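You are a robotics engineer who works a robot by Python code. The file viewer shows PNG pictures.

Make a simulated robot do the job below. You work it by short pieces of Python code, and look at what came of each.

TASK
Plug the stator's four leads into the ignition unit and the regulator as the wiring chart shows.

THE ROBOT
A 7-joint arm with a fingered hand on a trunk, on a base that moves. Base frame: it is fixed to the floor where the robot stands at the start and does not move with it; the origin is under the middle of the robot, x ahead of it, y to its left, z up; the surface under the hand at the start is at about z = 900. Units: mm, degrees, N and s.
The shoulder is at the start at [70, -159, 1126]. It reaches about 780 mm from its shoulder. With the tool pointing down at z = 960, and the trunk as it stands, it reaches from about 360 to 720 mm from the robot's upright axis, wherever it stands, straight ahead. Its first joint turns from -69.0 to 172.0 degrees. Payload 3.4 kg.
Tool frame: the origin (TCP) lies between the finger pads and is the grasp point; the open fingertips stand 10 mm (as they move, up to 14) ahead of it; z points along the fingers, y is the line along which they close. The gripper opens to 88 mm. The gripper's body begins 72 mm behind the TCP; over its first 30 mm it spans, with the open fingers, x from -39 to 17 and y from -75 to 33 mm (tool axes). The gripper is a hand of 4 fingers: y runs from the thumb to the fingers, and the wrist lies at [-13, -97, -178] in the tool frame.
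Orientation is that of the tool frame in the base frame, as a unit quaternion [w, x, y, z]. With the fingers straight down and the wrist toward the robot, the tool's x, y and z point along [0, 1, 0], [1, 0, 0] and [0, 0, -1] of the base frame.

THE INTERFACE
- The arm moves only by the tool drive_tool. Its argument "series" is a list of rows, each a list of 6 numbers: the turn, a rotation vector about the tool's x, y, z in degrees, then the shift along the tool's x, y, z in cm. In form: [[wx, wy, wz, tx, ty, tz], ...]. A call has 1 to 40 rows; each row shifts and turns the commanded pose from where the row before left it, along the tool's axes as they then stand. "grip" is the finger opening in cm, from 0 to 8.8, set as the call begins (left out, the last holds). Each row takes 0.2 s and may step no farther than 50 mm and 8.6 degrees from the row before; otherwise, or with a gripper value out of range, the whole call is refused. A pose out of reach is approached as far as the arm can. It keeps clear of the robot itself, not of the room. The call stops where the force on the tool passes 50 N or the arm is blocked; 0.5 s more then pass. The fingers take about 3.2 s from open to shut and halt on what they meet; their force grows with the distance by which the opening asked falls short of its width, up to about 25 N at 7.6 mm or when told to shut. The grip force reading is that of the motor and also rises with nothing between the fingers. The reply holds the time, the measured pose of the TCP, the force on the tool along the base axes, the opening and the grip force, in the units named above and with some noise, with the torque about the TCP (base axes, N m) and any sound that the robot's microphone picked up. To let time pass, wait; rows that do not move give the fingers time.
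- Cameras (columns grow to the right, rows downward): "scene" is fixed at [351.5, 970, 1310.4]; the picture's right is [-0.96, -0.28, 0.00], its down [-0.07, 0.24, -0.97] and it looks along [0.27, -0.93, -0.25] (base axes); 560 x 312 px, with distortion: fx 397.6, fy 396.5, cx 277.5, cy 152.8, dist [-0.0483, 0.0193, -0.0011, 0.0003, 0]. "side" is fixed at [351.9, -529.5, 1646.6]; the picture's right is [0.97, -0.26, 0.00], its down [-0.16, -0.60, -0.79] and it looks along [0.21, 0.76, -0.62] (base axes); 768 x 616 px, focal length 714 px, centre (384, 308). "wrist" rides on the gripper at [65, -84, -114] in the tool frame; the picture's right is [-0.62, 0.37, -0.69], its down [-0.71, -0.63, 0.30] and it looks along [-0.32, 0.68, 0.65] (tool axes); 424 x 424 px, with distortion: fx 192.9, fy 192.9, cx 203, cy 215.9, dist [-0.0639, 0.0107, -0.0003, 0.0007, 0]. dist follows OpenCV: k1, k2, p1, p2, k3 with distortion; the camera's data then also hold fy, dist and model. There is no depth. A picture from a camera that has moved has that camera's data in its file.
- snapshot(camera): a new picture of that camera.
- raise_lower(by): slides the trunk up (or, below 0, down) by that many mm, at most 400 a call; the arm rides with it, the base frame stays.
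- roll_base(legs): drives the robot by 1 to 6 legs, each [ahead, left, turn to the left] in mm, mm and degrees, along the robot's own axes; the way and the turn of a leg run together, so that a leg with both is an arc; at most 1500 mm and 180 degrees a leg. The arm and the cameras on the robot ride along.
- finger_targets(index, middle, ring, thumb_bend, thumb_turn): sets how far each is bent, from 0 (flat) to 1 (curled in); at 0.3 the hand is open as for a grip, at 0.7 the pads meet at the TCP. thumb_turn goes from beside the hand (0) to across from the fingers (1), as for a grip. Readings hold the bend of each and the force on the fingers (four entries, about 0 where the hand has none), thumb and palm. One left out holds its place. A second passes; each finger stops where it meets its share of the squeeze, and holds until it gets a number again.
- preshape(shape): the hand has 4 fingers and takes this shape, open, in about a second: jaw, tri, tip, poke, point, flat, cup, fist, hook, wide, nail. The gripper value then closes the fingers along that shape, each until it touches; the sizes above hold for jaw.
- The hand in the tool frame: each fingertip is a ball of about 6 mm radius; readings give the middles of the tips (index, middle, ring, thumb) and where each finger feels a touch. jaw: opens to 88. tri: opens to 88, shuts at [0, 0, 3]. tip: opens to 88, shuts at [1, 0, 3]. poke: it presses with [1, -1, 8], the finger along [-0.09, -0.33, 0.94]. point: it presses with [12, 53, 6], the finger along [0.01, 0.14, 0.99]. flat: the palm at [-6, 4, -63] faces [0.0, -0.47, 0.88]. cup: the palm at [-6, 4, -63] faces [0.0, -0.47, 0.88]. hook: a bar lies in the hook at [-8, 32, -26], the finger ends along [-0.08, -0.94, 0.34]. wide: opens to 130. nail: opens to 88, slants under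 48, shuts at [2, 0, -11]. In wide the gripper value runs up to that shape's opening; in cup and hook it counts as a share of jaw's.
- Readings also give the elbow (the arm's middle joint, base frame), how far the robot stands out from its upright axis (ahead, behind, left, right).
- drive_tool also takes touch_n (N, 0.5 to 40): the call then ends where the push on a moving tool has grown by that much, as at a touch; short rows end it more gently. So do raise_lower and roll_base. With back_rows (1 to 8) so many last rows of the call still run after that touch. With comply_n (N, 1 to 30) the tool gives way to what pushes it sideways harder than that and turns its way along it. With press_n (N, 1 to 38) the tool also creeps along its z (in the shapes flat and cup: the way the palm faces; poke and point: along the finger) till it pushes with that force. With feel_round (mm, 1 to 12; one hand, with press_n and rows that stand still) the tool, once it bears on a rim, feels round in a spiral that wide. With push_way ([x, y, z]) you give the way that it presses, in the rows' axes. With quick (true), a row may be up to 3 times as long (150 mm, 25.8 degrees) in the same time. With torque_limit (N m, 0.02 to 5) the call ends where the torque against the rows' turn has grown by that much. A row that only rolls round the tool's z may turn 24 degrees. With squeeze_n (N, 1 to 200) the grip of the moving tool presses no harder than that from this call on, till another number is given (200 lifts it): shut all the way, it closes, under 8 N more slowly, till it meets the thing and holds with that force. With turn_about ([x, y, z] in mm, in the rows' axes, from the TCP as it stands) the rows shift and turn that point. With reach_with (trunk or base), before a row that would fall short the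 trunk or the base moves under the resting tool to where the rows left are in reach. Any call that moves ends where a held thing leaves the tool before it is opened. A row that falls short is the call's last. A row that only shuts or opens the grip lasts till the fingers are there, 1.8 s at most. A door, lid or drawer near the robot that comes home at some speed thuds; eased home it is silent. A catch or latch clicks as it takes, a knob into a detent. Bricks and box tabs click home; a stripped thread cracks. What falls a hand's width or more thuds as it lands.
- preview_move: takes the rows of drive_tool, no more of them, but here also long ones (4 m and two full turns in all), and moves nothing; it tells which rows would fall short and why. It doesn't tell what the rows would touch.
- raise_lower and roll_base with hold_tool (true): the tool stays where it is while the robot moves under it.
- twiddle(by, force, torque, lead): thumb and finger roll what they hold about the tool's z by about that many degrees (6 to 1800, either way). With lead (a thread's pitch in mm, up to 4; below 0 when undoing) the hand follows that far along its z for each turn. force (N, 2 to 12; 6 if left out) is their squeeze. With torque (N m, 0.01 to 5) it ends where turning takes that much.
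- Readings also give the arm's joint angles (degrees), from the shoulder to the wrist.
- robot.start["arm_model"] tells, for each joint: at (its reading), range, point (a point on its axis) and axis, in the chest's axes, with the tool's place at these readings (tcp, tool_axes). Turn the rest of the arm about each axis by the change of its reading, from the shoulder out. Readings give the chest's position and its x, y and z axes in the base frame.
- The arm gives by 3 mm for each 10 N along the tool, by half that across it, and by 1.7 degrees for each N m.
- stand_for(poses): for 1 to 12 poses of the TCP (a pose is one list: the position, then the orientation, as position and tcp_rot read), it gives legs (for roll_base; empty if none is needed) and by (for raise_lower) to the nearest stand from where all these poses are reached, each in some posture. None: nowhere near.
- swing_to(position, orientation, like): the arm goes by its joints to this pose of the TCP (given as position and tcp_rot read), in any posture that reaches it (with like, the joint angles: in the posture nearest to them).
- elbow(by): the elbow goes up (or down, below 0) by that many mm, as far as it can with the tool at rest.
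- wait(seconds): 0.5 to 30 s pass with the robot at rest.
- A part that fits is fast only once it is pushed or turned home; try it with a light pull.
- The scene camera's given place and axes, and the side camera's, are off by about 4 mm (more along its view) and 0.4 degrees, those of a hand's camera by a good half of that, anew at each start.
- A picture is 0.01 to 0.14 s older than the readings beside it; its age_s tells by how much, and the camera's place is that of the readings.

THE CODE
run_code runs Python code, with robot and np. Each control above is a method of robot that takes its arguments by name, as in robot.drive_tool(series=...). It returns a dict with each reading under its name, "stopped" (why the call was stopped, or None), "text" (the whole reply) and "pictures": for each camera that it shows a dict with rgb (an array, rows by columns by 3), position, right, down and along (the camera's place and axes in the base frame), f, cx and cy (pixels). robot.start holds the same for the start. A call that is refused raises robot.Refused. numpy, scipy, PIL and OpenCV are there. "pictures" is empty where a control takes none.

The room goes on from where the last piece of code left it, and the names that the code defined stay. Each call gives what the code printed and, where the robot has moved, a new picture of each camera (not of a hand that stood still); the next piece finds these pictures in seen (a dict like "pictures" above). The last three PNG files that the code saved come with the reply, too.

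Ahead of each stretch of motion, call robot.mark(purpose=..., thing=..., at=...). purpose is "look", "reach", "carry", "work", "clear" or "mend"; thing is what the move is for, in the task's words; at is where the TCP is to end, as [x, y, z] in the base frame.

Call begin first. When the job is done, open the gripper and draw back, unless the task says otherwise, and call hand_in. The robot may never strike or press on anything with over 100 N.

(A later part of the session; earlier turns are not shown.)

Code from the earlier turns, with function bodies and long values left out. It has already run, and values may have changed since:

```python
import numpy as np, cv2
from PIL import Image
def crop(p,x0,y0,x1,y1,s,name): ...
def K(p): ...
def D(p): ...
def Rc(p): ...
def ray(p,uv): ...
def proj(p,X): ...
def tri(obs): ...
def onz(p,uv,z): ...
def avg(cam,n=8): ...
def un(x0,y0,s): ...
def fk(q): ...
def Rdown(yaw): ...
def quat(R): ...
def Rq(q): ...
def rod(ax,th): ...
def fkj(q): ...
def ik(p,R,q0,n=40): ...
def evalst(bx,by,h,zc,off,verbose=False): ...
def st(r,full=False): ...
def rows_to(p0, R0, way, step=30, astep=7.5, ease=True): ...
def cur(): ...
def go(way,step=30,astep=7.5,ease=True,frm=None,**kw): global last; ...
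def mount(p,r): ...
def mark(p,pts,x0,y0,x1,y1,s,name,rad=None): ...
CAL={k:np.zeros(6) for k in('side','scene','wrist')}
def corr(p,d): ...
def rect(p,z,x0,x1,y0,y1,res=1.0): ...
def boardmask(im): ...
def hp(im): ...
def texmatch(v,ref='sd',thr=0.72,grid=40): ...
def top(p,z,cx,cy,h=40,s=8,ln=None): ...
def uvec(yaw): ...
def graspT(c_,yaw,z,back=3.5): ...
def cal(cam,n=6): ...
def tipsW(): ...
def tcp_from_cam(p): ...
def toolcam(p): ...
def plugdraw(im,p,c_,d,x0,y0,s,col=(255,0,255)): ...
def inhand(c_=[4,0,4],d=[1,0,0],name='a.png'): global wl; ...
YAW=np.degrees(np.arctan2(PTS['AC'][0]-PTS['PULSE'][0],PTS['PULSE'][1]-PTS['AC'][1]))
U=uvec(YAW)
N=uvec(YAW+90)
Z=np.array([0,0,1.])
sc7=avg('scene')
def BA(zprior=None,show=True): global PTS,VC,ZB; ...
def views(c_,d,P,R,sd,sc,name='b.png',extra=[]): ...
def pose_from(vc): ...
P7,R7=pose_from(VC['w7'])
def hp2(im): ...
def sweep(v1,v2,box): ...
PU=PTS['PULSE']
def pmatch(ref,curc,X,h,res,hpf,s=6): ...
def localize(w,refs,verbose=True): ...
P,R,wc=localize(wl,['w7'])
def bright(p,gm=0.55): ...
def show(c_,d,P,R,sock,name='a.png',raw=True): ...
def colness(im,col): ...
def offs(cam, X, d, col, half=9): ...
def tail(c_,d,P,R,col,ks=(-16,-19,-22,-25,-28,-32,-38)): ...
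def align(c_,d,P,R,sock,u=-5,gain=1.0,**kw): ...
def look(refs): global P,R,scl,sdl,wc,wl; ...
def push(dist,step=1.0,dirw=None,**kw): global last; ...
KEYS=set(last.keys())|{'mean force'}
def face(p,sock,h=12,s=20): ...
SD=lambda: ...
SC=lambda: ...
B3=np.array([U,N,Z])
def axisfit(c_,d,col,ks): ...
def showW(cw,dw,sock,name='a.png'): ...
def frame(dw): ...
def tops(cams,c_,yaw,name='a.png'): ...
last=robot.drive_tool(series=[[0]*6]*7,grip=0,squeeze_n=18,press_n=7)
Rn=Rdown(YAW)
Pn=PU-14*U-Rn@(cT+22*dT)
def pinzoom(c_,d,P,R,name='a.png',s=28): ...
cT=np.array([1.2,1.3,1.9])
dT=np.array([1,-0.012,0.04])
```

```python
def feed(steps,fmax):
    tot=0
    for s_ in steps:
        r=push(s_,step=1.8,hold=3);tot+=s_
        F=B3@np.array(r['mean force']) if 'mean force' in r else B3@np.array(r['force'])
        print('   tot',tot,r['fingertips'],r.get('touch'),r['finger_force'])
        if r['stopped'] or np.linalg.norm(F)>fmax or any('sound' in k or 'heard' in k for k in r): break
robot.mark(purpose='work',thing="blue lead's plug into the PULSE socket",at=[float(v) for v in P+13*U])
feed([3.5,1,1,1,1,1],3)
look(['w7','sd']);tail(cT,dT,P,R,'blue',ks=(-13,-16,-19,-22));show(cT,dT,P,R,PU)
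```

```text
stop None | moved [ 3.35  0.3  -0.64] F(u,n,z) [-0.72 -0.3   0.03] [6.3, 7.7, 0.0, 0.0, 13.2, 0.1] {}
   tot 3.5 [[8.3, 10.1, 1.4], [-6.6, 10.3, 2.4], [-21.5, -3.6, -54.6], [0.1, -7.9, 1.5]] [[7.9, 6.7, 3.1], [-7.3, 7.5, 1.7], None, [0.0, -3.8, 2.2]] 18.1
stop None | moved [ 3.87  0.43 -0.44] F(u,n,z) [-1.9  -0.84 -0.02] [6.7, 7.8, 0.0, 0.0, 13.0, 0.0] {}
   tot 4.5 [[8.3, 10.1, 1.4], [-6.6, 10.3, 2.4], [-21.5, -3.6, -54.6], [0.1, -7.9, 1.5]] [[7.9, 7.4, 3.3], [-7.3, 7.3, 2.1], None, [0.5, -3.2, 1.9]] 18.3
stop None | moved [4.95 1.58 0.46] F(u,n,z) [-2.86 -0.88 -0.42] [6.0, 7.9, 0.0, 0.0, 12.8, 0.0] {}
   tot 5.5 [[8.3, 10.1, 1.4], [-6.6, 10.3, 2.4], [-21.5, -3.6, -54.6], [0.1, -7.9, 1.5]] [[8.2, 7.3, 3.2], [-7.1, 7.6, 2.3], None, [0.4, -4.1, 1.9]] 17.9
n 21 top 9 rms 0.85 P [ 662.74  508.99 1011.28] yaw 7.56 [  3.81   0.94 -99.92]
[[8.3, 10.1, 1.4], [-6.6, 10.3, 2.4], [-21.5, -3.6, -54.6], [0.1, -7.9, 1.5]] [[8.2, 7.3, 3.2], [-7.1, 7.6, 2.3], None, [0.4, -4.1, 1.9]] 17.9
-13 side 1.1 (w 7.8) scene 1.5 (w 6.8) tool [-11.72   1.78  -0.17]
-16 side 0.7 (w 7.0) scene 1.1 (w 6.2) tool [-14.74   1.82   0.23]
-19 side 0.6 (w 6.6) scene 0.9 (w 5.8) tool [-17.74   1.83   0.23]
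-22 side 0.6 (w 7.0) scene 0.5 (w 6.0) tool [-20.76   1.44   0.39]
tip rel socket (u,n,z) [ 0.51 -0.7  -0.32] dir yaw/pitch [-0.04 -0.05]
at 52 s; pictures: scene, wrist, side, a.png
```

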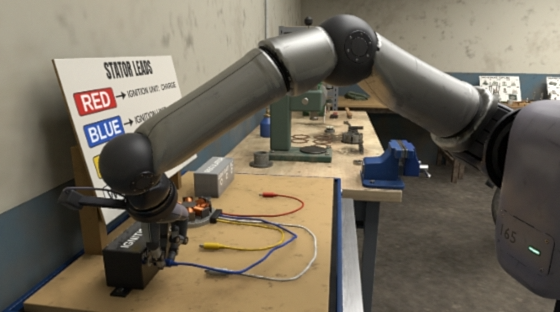

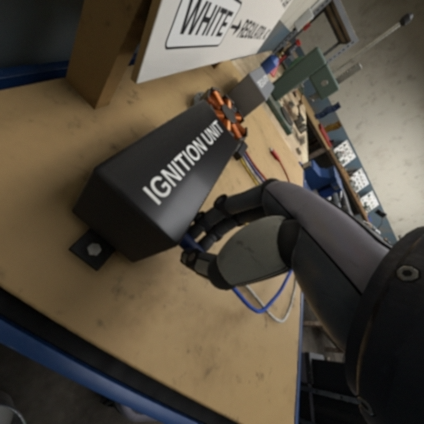

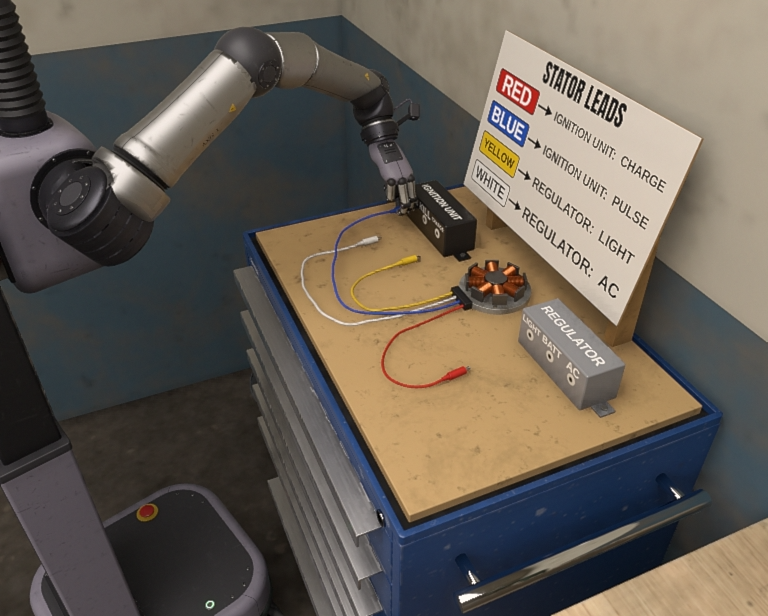

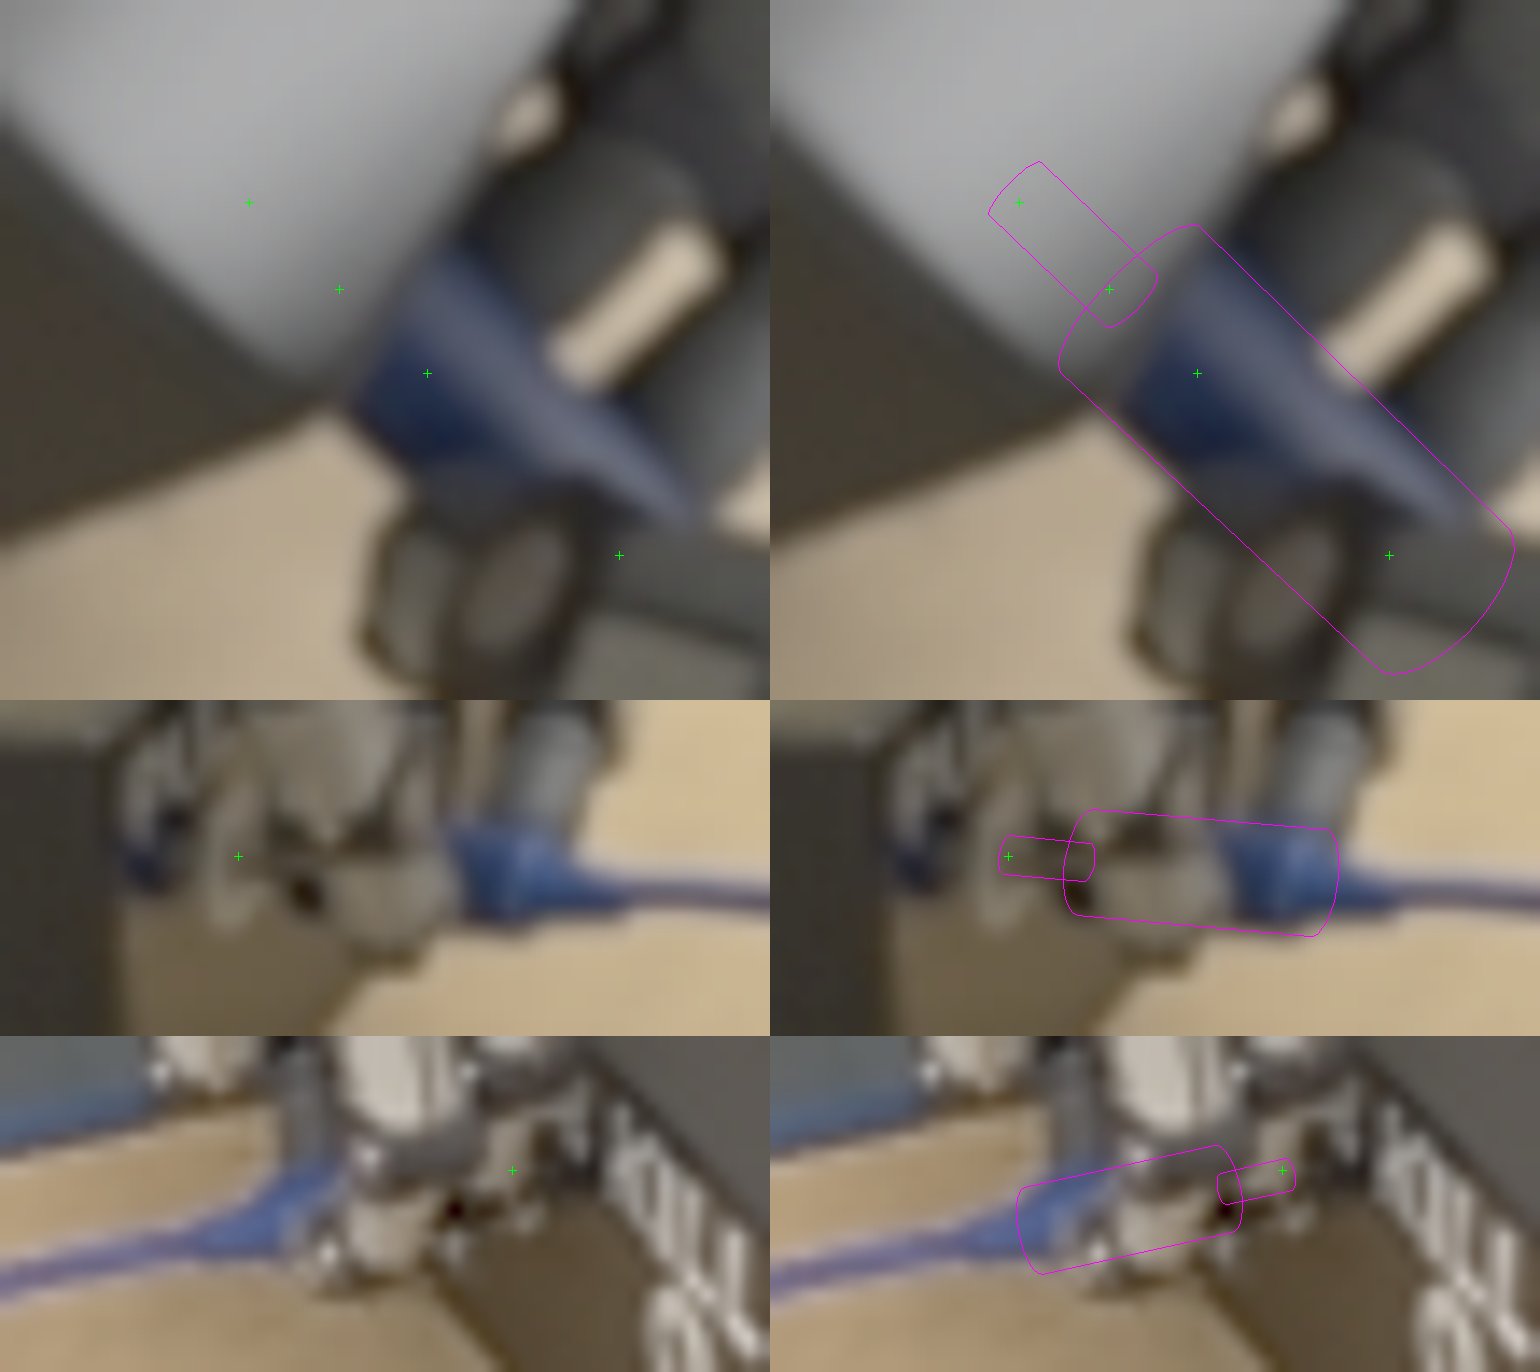

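```python
def meanF(t=1.0):
    r=robot.wait(seconds=t);F=B3@np.array(r.get('mean force',r['force']));print('meanF(u,n,z)',F);return F
meanF(0.8)
r=push(1.0,dirw=-N,hold=5);print(r['fingertips'],r.get('touch'))
wl=avg('wrist');P,R,wc=localize(wl,['w7','sd']);print(B3@(P+R@(cT+22*dT)-PU))
```

```text
meanF(u,n,z) [-2.94 -0.55 -0.39]
stop None | moved [0.76 2.02 1.22] F(u,n,z) [-2.83 -0.15 -0.35] [6.1, 8.5, 0.0, 0.1, 14.0, 0.0] {}
[[7.0, 9.6, 2.4], [-5.8, 9.4, 1.9], [-21.5, -3.6, -54.6], [1.6, -7.0, 1.6]] [[6.7, 6.1, 2.8], [-6.0, 6.5, 1.9], None, [0.7, -4.8, 1.7]]
n 21 top 9 rms 0.83 P [ 662.75  508.72 1011.5 ] yaw 7.59 [  3.82   0.95 -99.92]
[ 0.5  -0.95 -0.09]
at 54 s; pictures: scene, wrist, side
```

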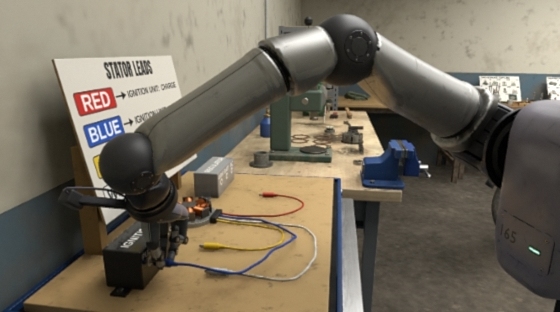

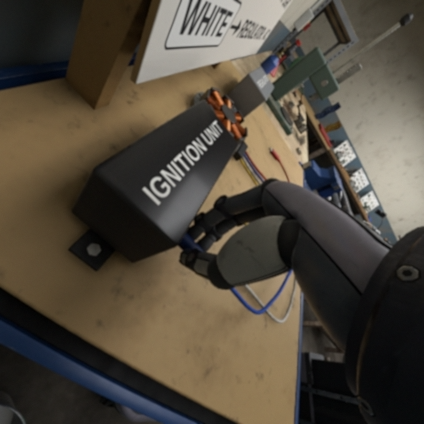

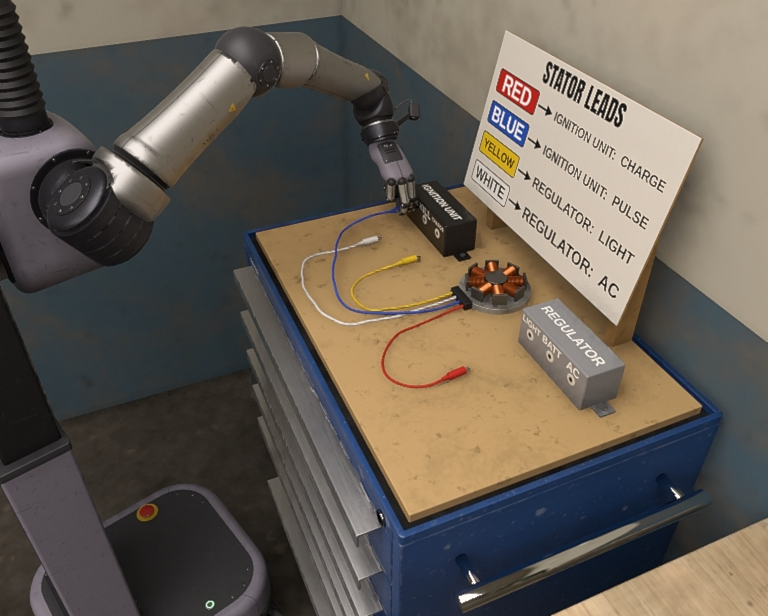

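```python
def tipnow():
    global wl,P,R,wc
    wl=avg('wrist',5);P,R,wc=localize(wl,REFS,False);print('   rigid tip',B3@(P+R@(cT+22*dT)-SK),last.get('touch'))
REFS=['w7','sd'];SK=PU
for i in range(2):
    r=push(1.0,dirw=-Z,hold=5);tipnow()
    if abs(np.array(r['mean force'])@U)<1.8 or r['stopped']: break
scl=avg('scene',12);sdl=avg('side',12);tail(cT,dT,P,R,'blue',ks=(-16,-19,-22));show(cT,dT,P,R,PU)
```

```text
stop None | moved [0.77 2.19 0.4 ] F(u,n,z) [-2.76 -0.59  0.19] [6.1, 8.4, 0.0, 0.0, 14.3, 0.0] {}
   rigid tip [ 0.55 -1.14 -0.66] [[6.6, 6.2, 3.0], [-5.8, 6.7, 2.1], None, [1.1, -5.5, 1.5]]
stop None | moved [1.22 1.59 0.28] F(u,n,z) [-2.37 -0.3   0.51] [6.2, 8.1, 0.0, 0.0, 14.3, 0.1] {}
   rigid tip [ 0.64 -1.24 -1.26] [[6.7, 5.8, 2.9], [-6.1, 6.2, 2.9], None, [1.0, -5.1, 2.2]]
-16 side 0.2 (w 6.8) scene -0.4 (w 6.2) tool [-14.8    0.96   1.41]
-19 side -0.2 (w 6.6) scene -1.1 (w 6.4) tool [-17.82   0.68   1.88]
-22 side -0.1 (w 6.6) scene -1.6 (w 7.4) tool [-20.84   0.17   2.04]
tip rel socket (u,n,z) [ 0.62 -1.24 -1.26] dir yaw/pitch [-0.    0.05]
at 57 s; pictures: scene, wrist, side, a.png
```

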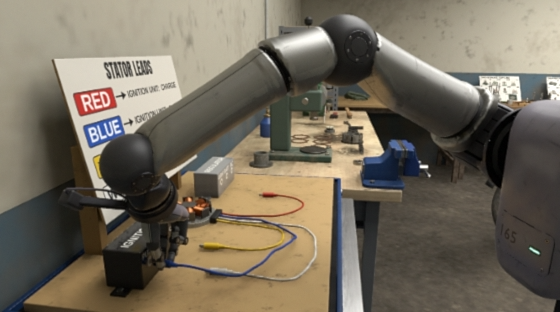

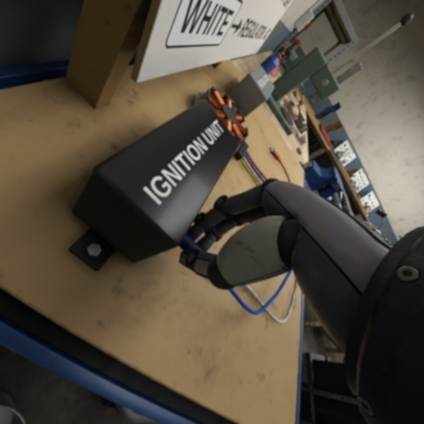

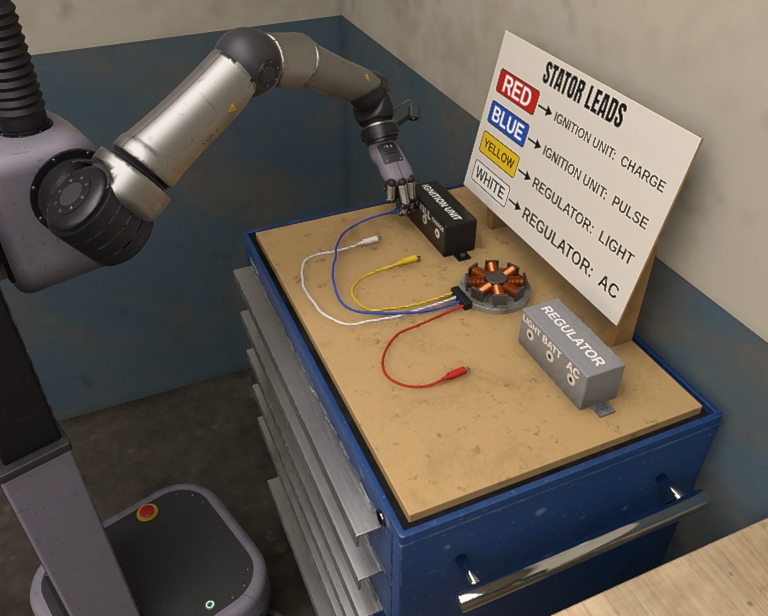

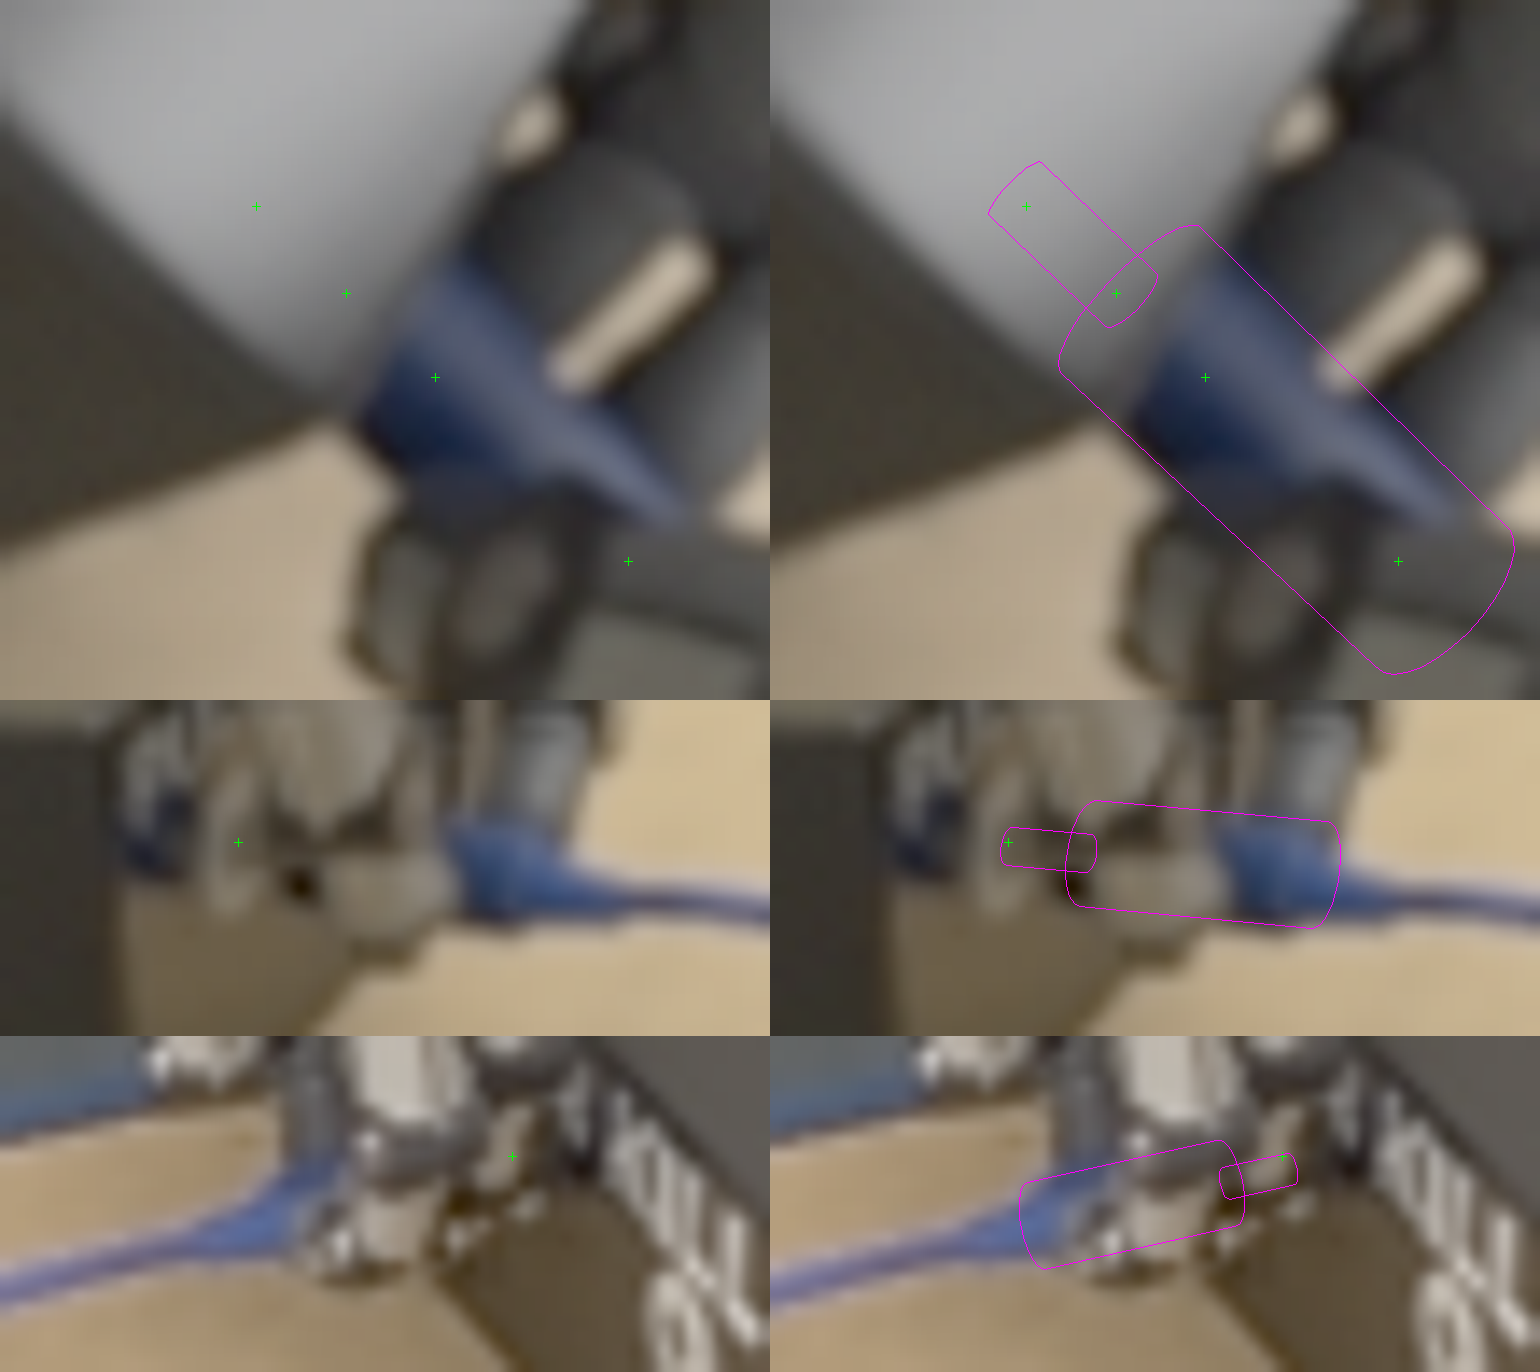

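```python
r=push(1.7,dirw=Z,hold=3);tipnow()
for i in range(4):
    r=push(1.0,hold=3);tipnow()
    F=B3@np.array(r['mean force']);t_=r.get('touch')
    if r['stopped'] or -F[0]>5.5 or abs(t_[0][2]-t_[1][2])>2.5 or max(t_[0][2],t_[1][2])>4.5 or min(t_[0][2],t_[1][2])<0: break
scl=avg('scene',12);sdl=avg('side',12);tail(cT,dT,P,R,'blue',ks=(-16,-19,-22));show(cT,dT,P,R,PU)
```

```text
stop None | moved [0.44 1.09 1.8 ] F(u,n,z) [-2.59 -0.06  0.12] [5.6, 7.9, 0.1, 0.1, 14.2, 0.0] {}
   rigid tip [ 0.58 -1.09 -0.14] [[6.7, 6.9, 2.9], [-5.5, 6.6, 2.7], None, [0.9, -5.0, 1.8]]
stop None | moved [1.57 1.41 0.67] F(u,n,z) [-4.06  0.29 -0.32] [5.9, 8.1, 0.0, 0.1, 14.1, 0.1] {}
   rigid tip [ 1.19 -0.98 -0.04] [[6.4, 6.1, 3.0], [-5.4, 5.8, 2.2], None, [0.8, -4.2, 2.0]]
stop None | moved [2.58 2.06 0.76] F(u,n,z) [-5.44  0.61 -0.28] [6.7, 7.4, 0.0, 0.1, 14.3, 0.0] {}
   rigid tip [ 2.22 -0.42  0.53] [[6.2, 6.4, 3.4], [-8.2, 5.2, 3.2], None, [0.3, -4.7, 2.4]]
stop None | moved [1.75 1.47 0.07] F(u,n,z) [-4.15  0.49 -0.29] [6.7, 7.4, 0.0, 0.0, 14.2, 0.0] {}
   rigid tip [ 2.46 -0.48  0.41] [[7.5, 7.1, 3.1], [-8.3, 6.4, 3.0], None, [-0.2, -5.6, 2.4]]
stop None | moved [ 2.55  0.37 -0.11] F(u,n,z) [-5.18  0.91 -0.28] [6.2, 8.6, 0.0, 0.0, 15.1, 0.0] {}
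   rigid tip [ 3.34 -0.87  0.24] [[7.1, 5.9, 2.6], [-9.2, 5.8, 2.8], None, [0.3, -4.8, 2.2]]
-16 side 0.5 (w 7.4) scene -0.2 (w 5.2) tool [-14.79   0.78   1.08]
-19 side 0.3 (w 6.2) scene -0.1 (w 5.2) tool [-17.79   1.16   1.07]
-22 side 0.4 (w 6.0) scene -0.2 (w 5.0) tool [-20.78   0.97   0.94]
tip rel socket (u,n,z) [ 3.32 -0.87  0.24] dir yaw/pitch [-0.   -0.05]
at 61 s; pictures: scene, wrist, side, a.png
```

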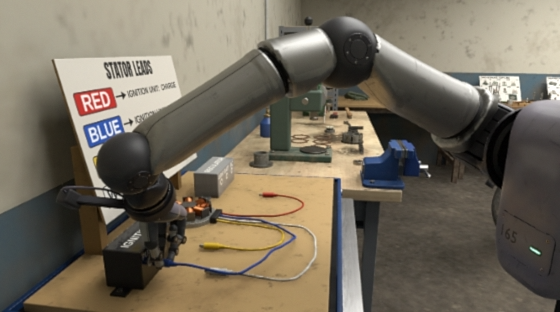

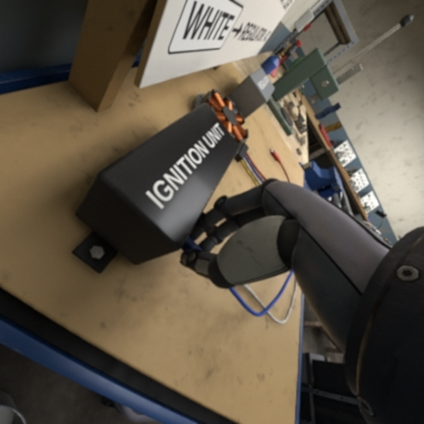

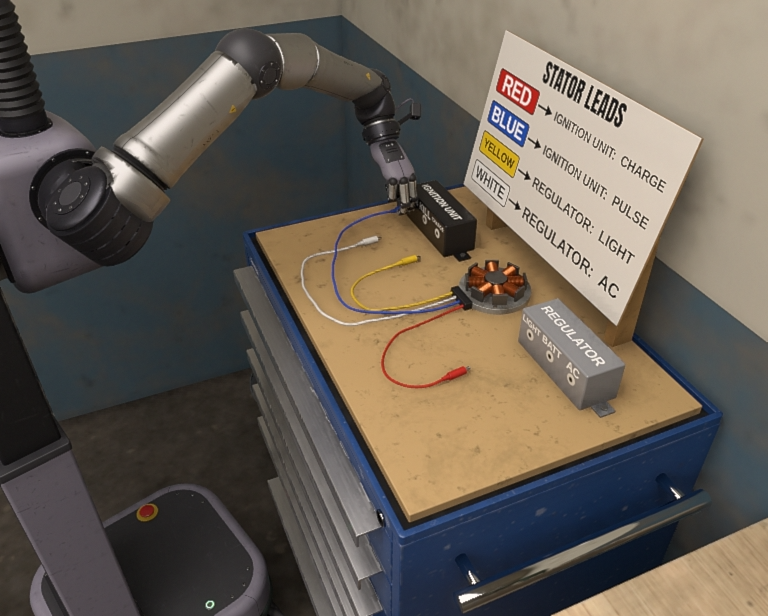

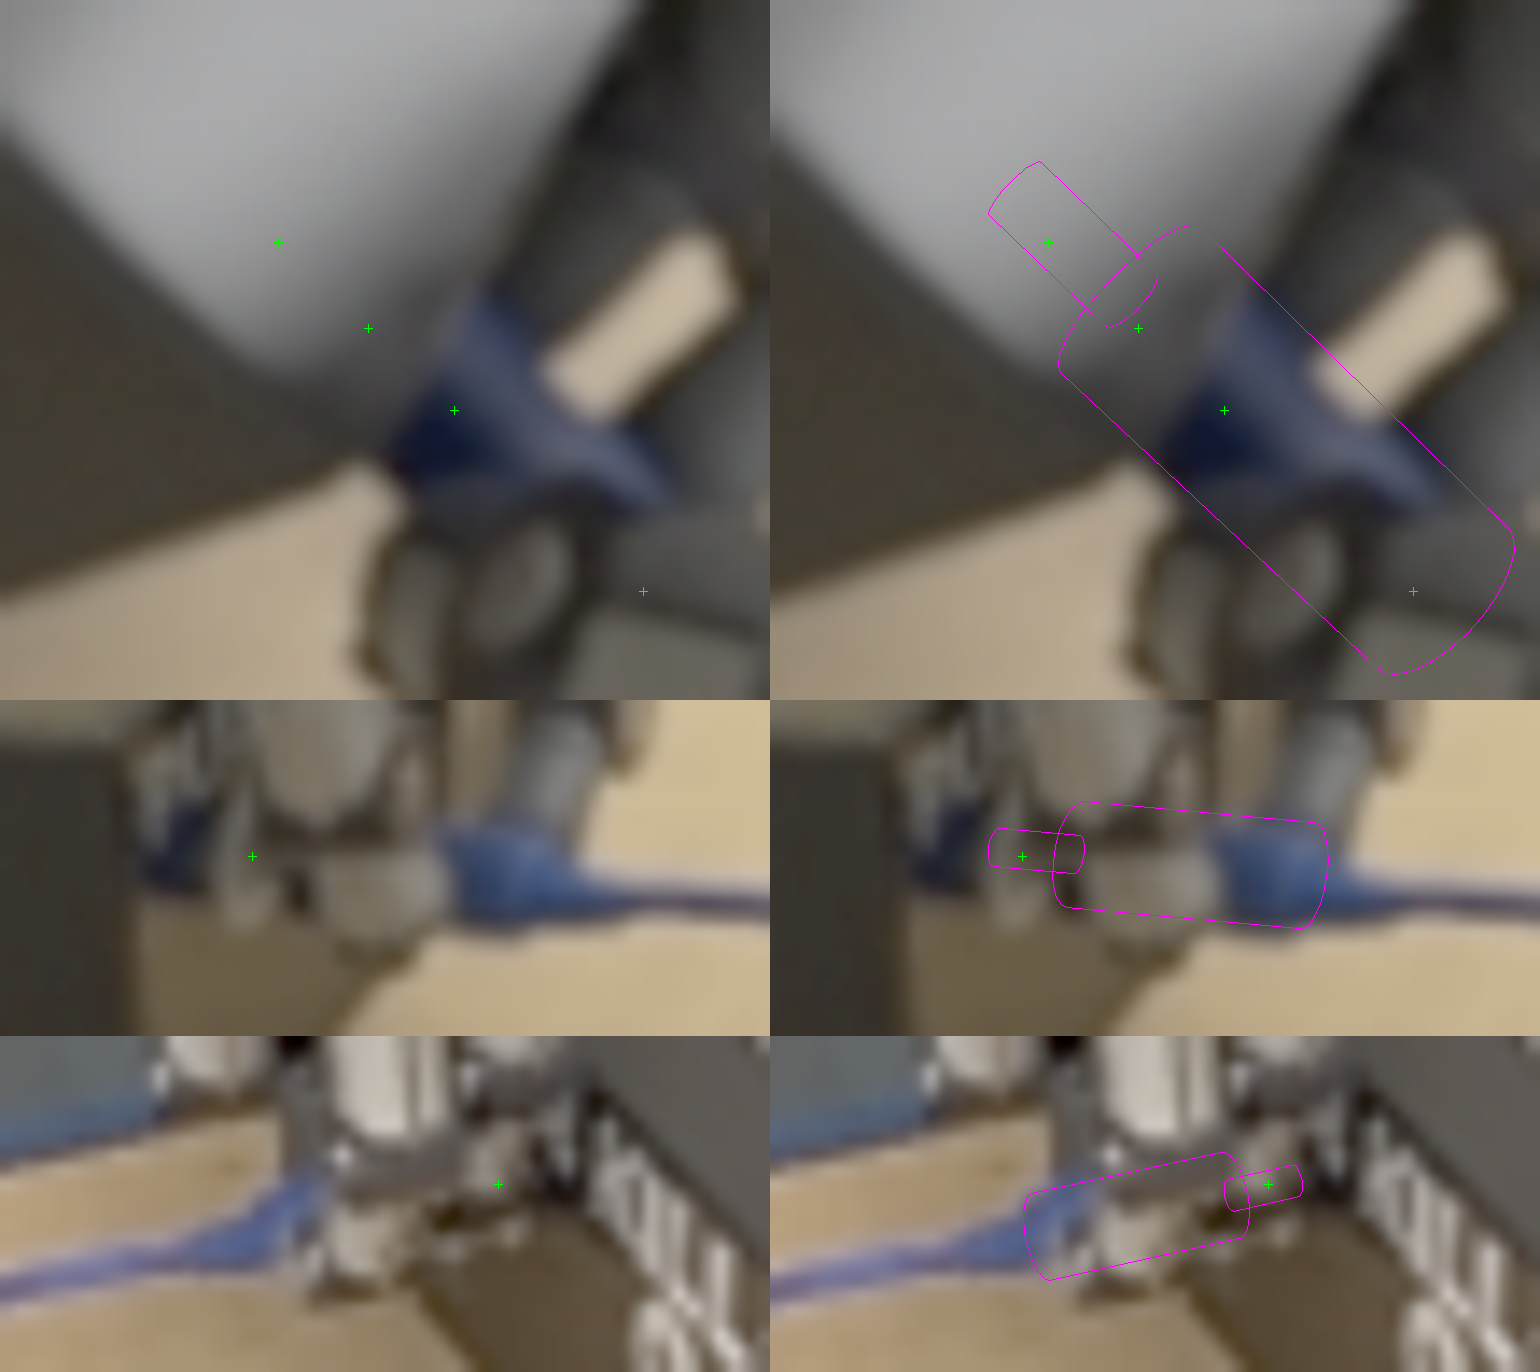

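```python
def strip(q,X0,d,k0=-60,k1=10,h=10,s=18):
    v=X0-25*d-q['position'];e=np.cross(v,d);e/=np.linalg.norm(e);e*=np.sign(e[2])
    A,B=np.meshgrid(np.arange(k0,k1,1/s),np.arange(h,-h,-1/s));X=X0+A.reshape(-1,1)*d+B.reshape(-1,1)*e
    uv=proj(q,X).astype(np.float32);im=cv2.remap(bright(q,.7)['rgb'],uv[:,0].reshape(A.shape).copy(),uv[:,1].reshape(A.shape).copy(),cv2.INTER_CUBIC)
    for k in range(k0,k1):
        x=(k-k0)*s;L=24 if k%5==0 else 8
        cv2.line(im,(x,0),(x,L),(0,255,0),1);cv2.line(im,(x,2*h*s-L),(x,2*h*s),(0,255,0),1)
        if k%5==0: cv2.putText(im,str(k),(x+2,38),0,0.5,(0,255,0),1);cv2.drawMarker(im,(x,h*s),(0,255,0),cv2.MARKER_CROSS,6,1)
    return im
d7=R7@np.array([1,-0.04,0]);d7/=np.linalg.norm(d7);t7=P7+R7@np.array([4.3,-2.1,3.5])+22*d7
Image.fromarray(np.vstack([strip(corr(sc7,CAL['scene']),t7,d7),strip(SC(),PU,U),strip(VC['sd'],PTS['bluec']+22*uvec(2.3),uvec(2.3)),strip(SD(),PU,U)])).save('a.png')
HIST=[(scl,sdl)]
```

```text
at 61 s; pictures: a.png
```

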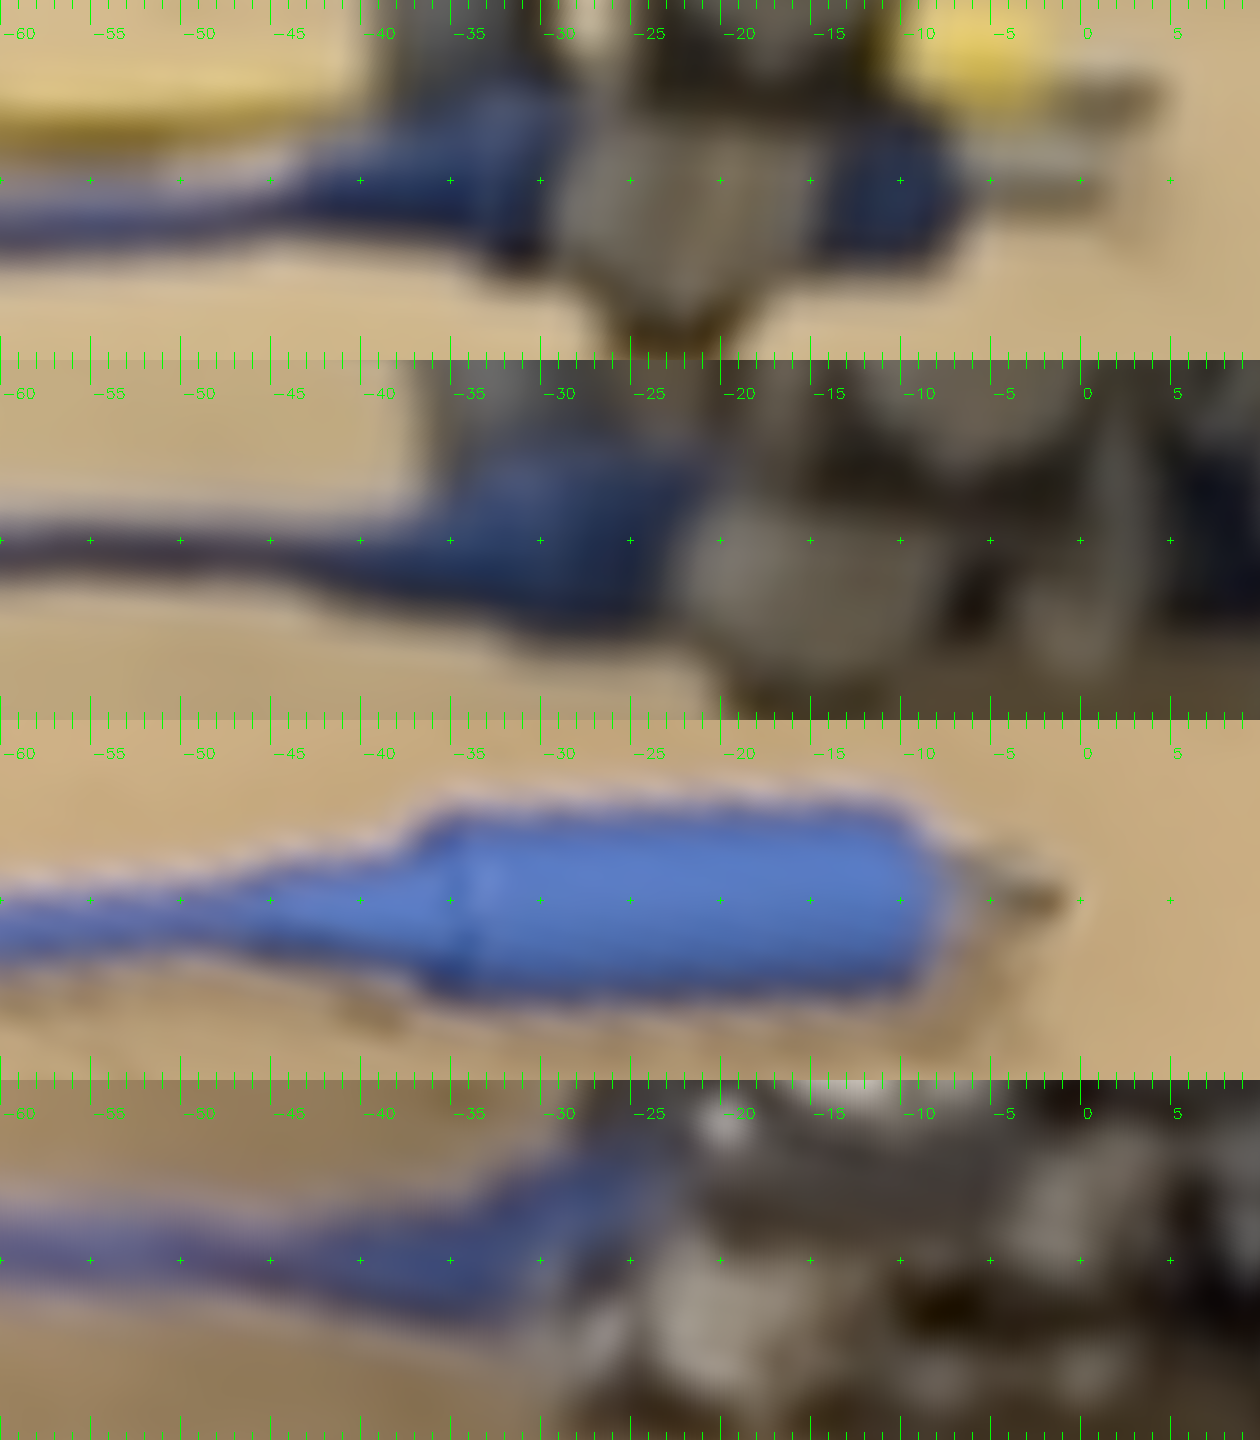

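```python
def gripok(r):
    t_=r.get('touch')
    return bool(t_) and t_[0] is not None and t_[1] is not None and abs(t_[0][2]-t_[1][2])<2.8 and max(t_[0][2],t_[1][2])<4.8 and min(t_[0][2],t_[1][2])>-0.5
F=B3@np.array(last['mean force'])
for i in range(6):
    dv=1.5*U+0.4*(F[1]*N+F[2]*Z)
    r=push(np.linalg.norm(dv),dirw=dv/np.linalg.norm(dv),step=2,hold=3);tipnow()
    F=B3@np.array(r.get('mean force',r['force']))
    if r['stopped'] or -F[0]>8 or not gripok(r) or set(r)-KEYS: break
def strips(name='a.png'):
    global scl,sdl
    scl=avg('scene',12);sdl=avg('side',12);Image.fromarray(np.vstack([strip(SC(),SK,U),strip(SD(),SK,U)])).save(name)
strips();print(last['text'])
```

```text
stop None | moved [2.12 2.4  0.17] F(u,n,z) [-7.06 -0.2   0.24] [6.8, 8.6, 0.0, 0.0, 14.8, 0.0] {}
   rigid tip [ 4.22 -0.64  0.15] [[7.1, 6.8, 2.7], [-9.2, 6.4, 3.3], None, [-0.8, -4.9, 2.5]]
stop None | moved [1.04 1.48 0.24] F(u,n,z) [-8.45  0.01  0.12] [6.8, 8.7, 0.0, 0.1, 14.7, 0.0] {}
   rigid tip [ 5.08 -0.81  0.27] [[7.2, 7.2, 3.1], [-9.6, 5.7, 2.8], None, [-1.6, -5.1, 1.9]]
time_s: 63.1
position: [667.2, 511.2, 1012.0]
tcp_rot: [-0.004, 0.998, 0.066, 0.019]
force: [-8.7, -1.9, -0.1]
mean force: [-8.36, -1.21, 0.12]
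torque: [0.03, -0.01, -0.04]
gripper_width: 9.7
finger_force: 18.3
shape: tri
bend: [0.68, 0.67, 1.0, 0.66, 1.0]
finger forces: [6.8, 8.7, 0.0, 0.1, 14.7, 0.0]
fingertips: [[7.0, 9.6, 2.4], [-9.1, 10.1, 3.0], [-21.5, -3.6, -54.6], [-0.8, -6.8, 0.8]]
touch: [[7.2, 7.2, 3.1], [-9.6, 5.7, 2.8], -, [-1.6, -5.1, 1.9]]
joint angles: [121.9, -5.1, 11.4, 61.4, -40.1, -81.9, 132.8]
elbow: [426.3, 438.0, 1308.4]
joints allow a turn about the tool's z of: [40.0, -110.0]
trunk travel left (down, up): [-807.0, 33.0]
robot x, y, heading: [82.5, 421.9, 24.6]
stands out: [680.0, 250.0, 262.0, 265.0]
chest position: [80.2, 419.1, 1183.6]
chest axes: [[0.9081, 0.4188, 0.001], [-0.4188, 0.9081, 0.0001], [-0.0009, -0.0005, 1.0]]
at 63 s; pictures: scene, wrist, side, a.png
```

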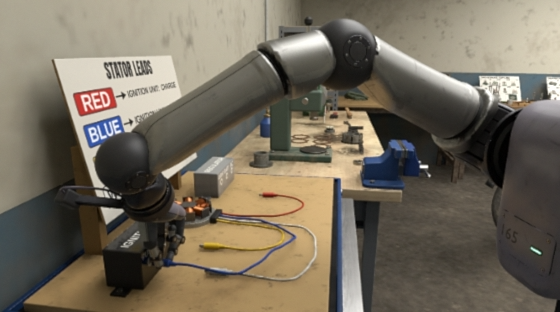

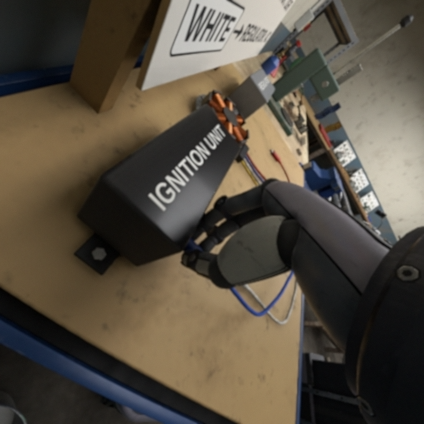

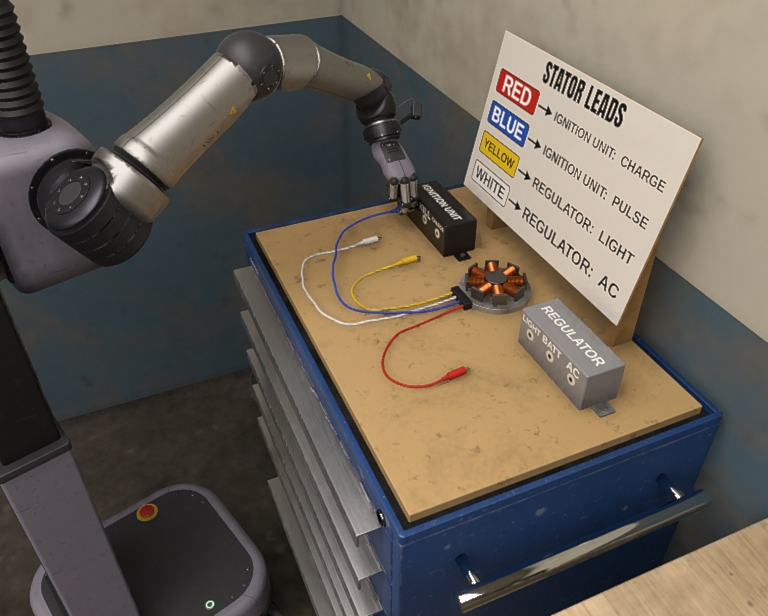

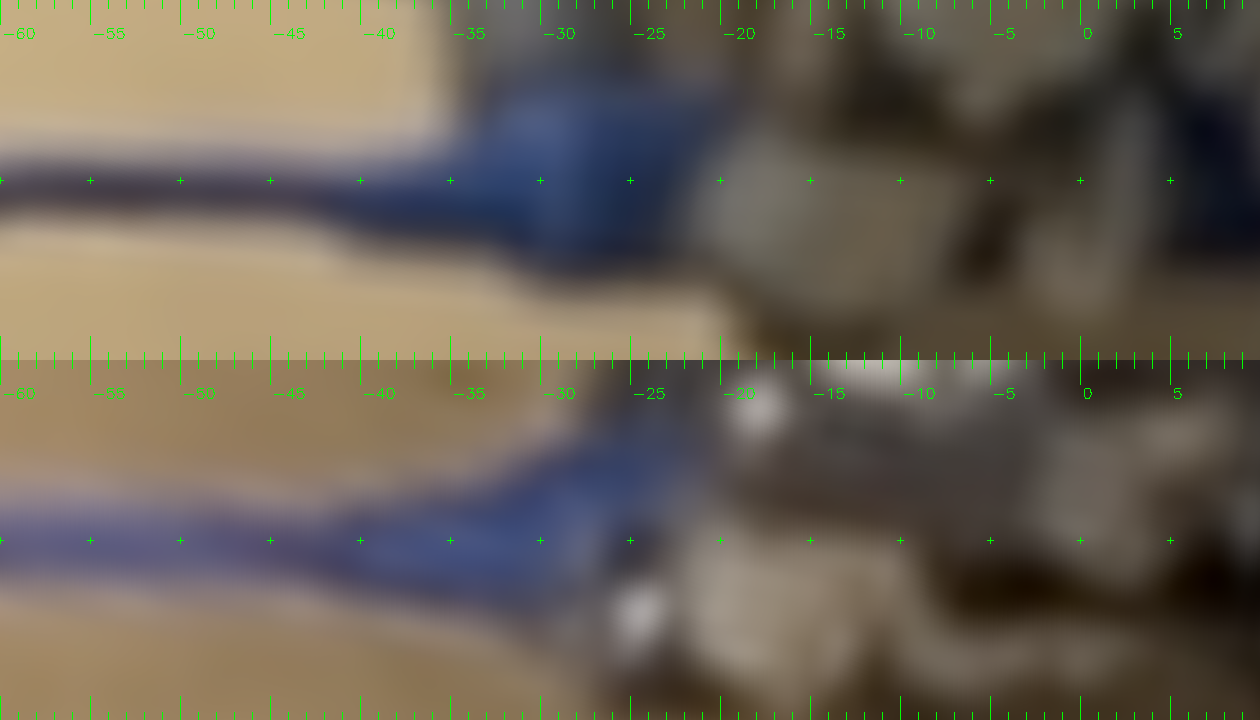

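```python
def feed2(n,fmax,s=1.5):
    F=B3@np.array(last.get('mean force',last['force']))
    for i in range(n):
        dv=s*U+0.4*(F[1]*N+F[2]*Z)
        r=push(np.linalg.norm(dv),dirw=dv/np.linalg.norm(dv),step=2,hold=3);tipnow()
        F=B3@np.array(r.get('mean force',r['force']))
        if r['stopped'] or -F[0]>fmax or not gripok(r) or set(r)-KEYS: break
feed2(5,12.5)
strips();print(last['text'])
```

```text
stop None | moved [2.68 0.79 2.03] F(u,n,z) [-9.61  0.3   0.49] [6.8, 8.5, 0.0, 0.0, 15.2, 0.1] {}
   rigid tip [ 5.79 -0.92  0.29] [[6.2, 6.3, 2.7], [-8.4, 5.7, 3.1], None, [-1.3, -4.6, 1.7]]
stop None | moved [2.92 1.88 1.28] F(u,n,z) [-11.06  -0.66   0.95] [7.4, 8.4, 0.1, 0.0, 14.8, 0.1] {}
   rigid tip [ 6.53 -0.5   0.72] [[5.8, 7.0, 3.3], [-8.8, 6.2, 3.2], None, [-1.1, -5.0, 2.0]]
stop None | moved [4.19 0.73 1.64] F(u,n,z) [-10.21  -0.6    0.52] [7.4, 8.3, 0.1, 0.0, 14.6, 0.0] {'heard': 'snap'}
   rigid tip [ 9.54 -0.53  1.24] [[5.5, 6.5, 2.8], [-8.9, 5.7, 2.9], None, [-1.6, -5.0, 2.0]]
time_s: 65.8
position: [672.7, 511.4, 1014.0]
tcp_rot: [-0.004, 0.998, 0.066, 0.019]
force: [-9.1, -2.3, 0.8]
mean force: [-10.02, -2.07, 0.52]
torque: [-0.02, -0.01, -0.01]
gripper_width: 10.1
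finger_force: 18.4
shape: tri
bend: [0.68, 0.68, 1.0, 0.66, 1.0]
finger forces: [7.4, 8.3, 0.1, 0.0, 14.6, 0.0]
fingertips: [[5.9, 9.8, 1.7], [-8.5, 9.2, 2.4], [-21.5, -3.6, -54.6], [-0.8, -6.8, 0.8]]
touch: [[5.5, 6.5, 2.8], [-8.9, 5.7, 2.9], -, [-1.6, -5.0, 2.0]]
joint angles: [120.9, -5.1, 11.2, 59.3, -40.1, -82.7, 132.0]
elbow: [425.7, 437.6, 1304.1]
joints allow a turn about the tool's z of: [30.0, -110.0]
trunk travel left (down, up): [-807.0, 33.0]
robot x, y, heading: [82.5, 421.9, 24.6]
stands out: [684.0, 250.0, 262.0, 265.0]
chest position: [79.2, 419.5, 1184.5]
chest axes: [[0.9081, 0.4188, 0.0013], [-0.4188, 0.9081, 0.0], [-0.0012, -0.0006, 1.0]]
heard: snap
at 66 s; pictures: scene, wrist, side, a.png
```

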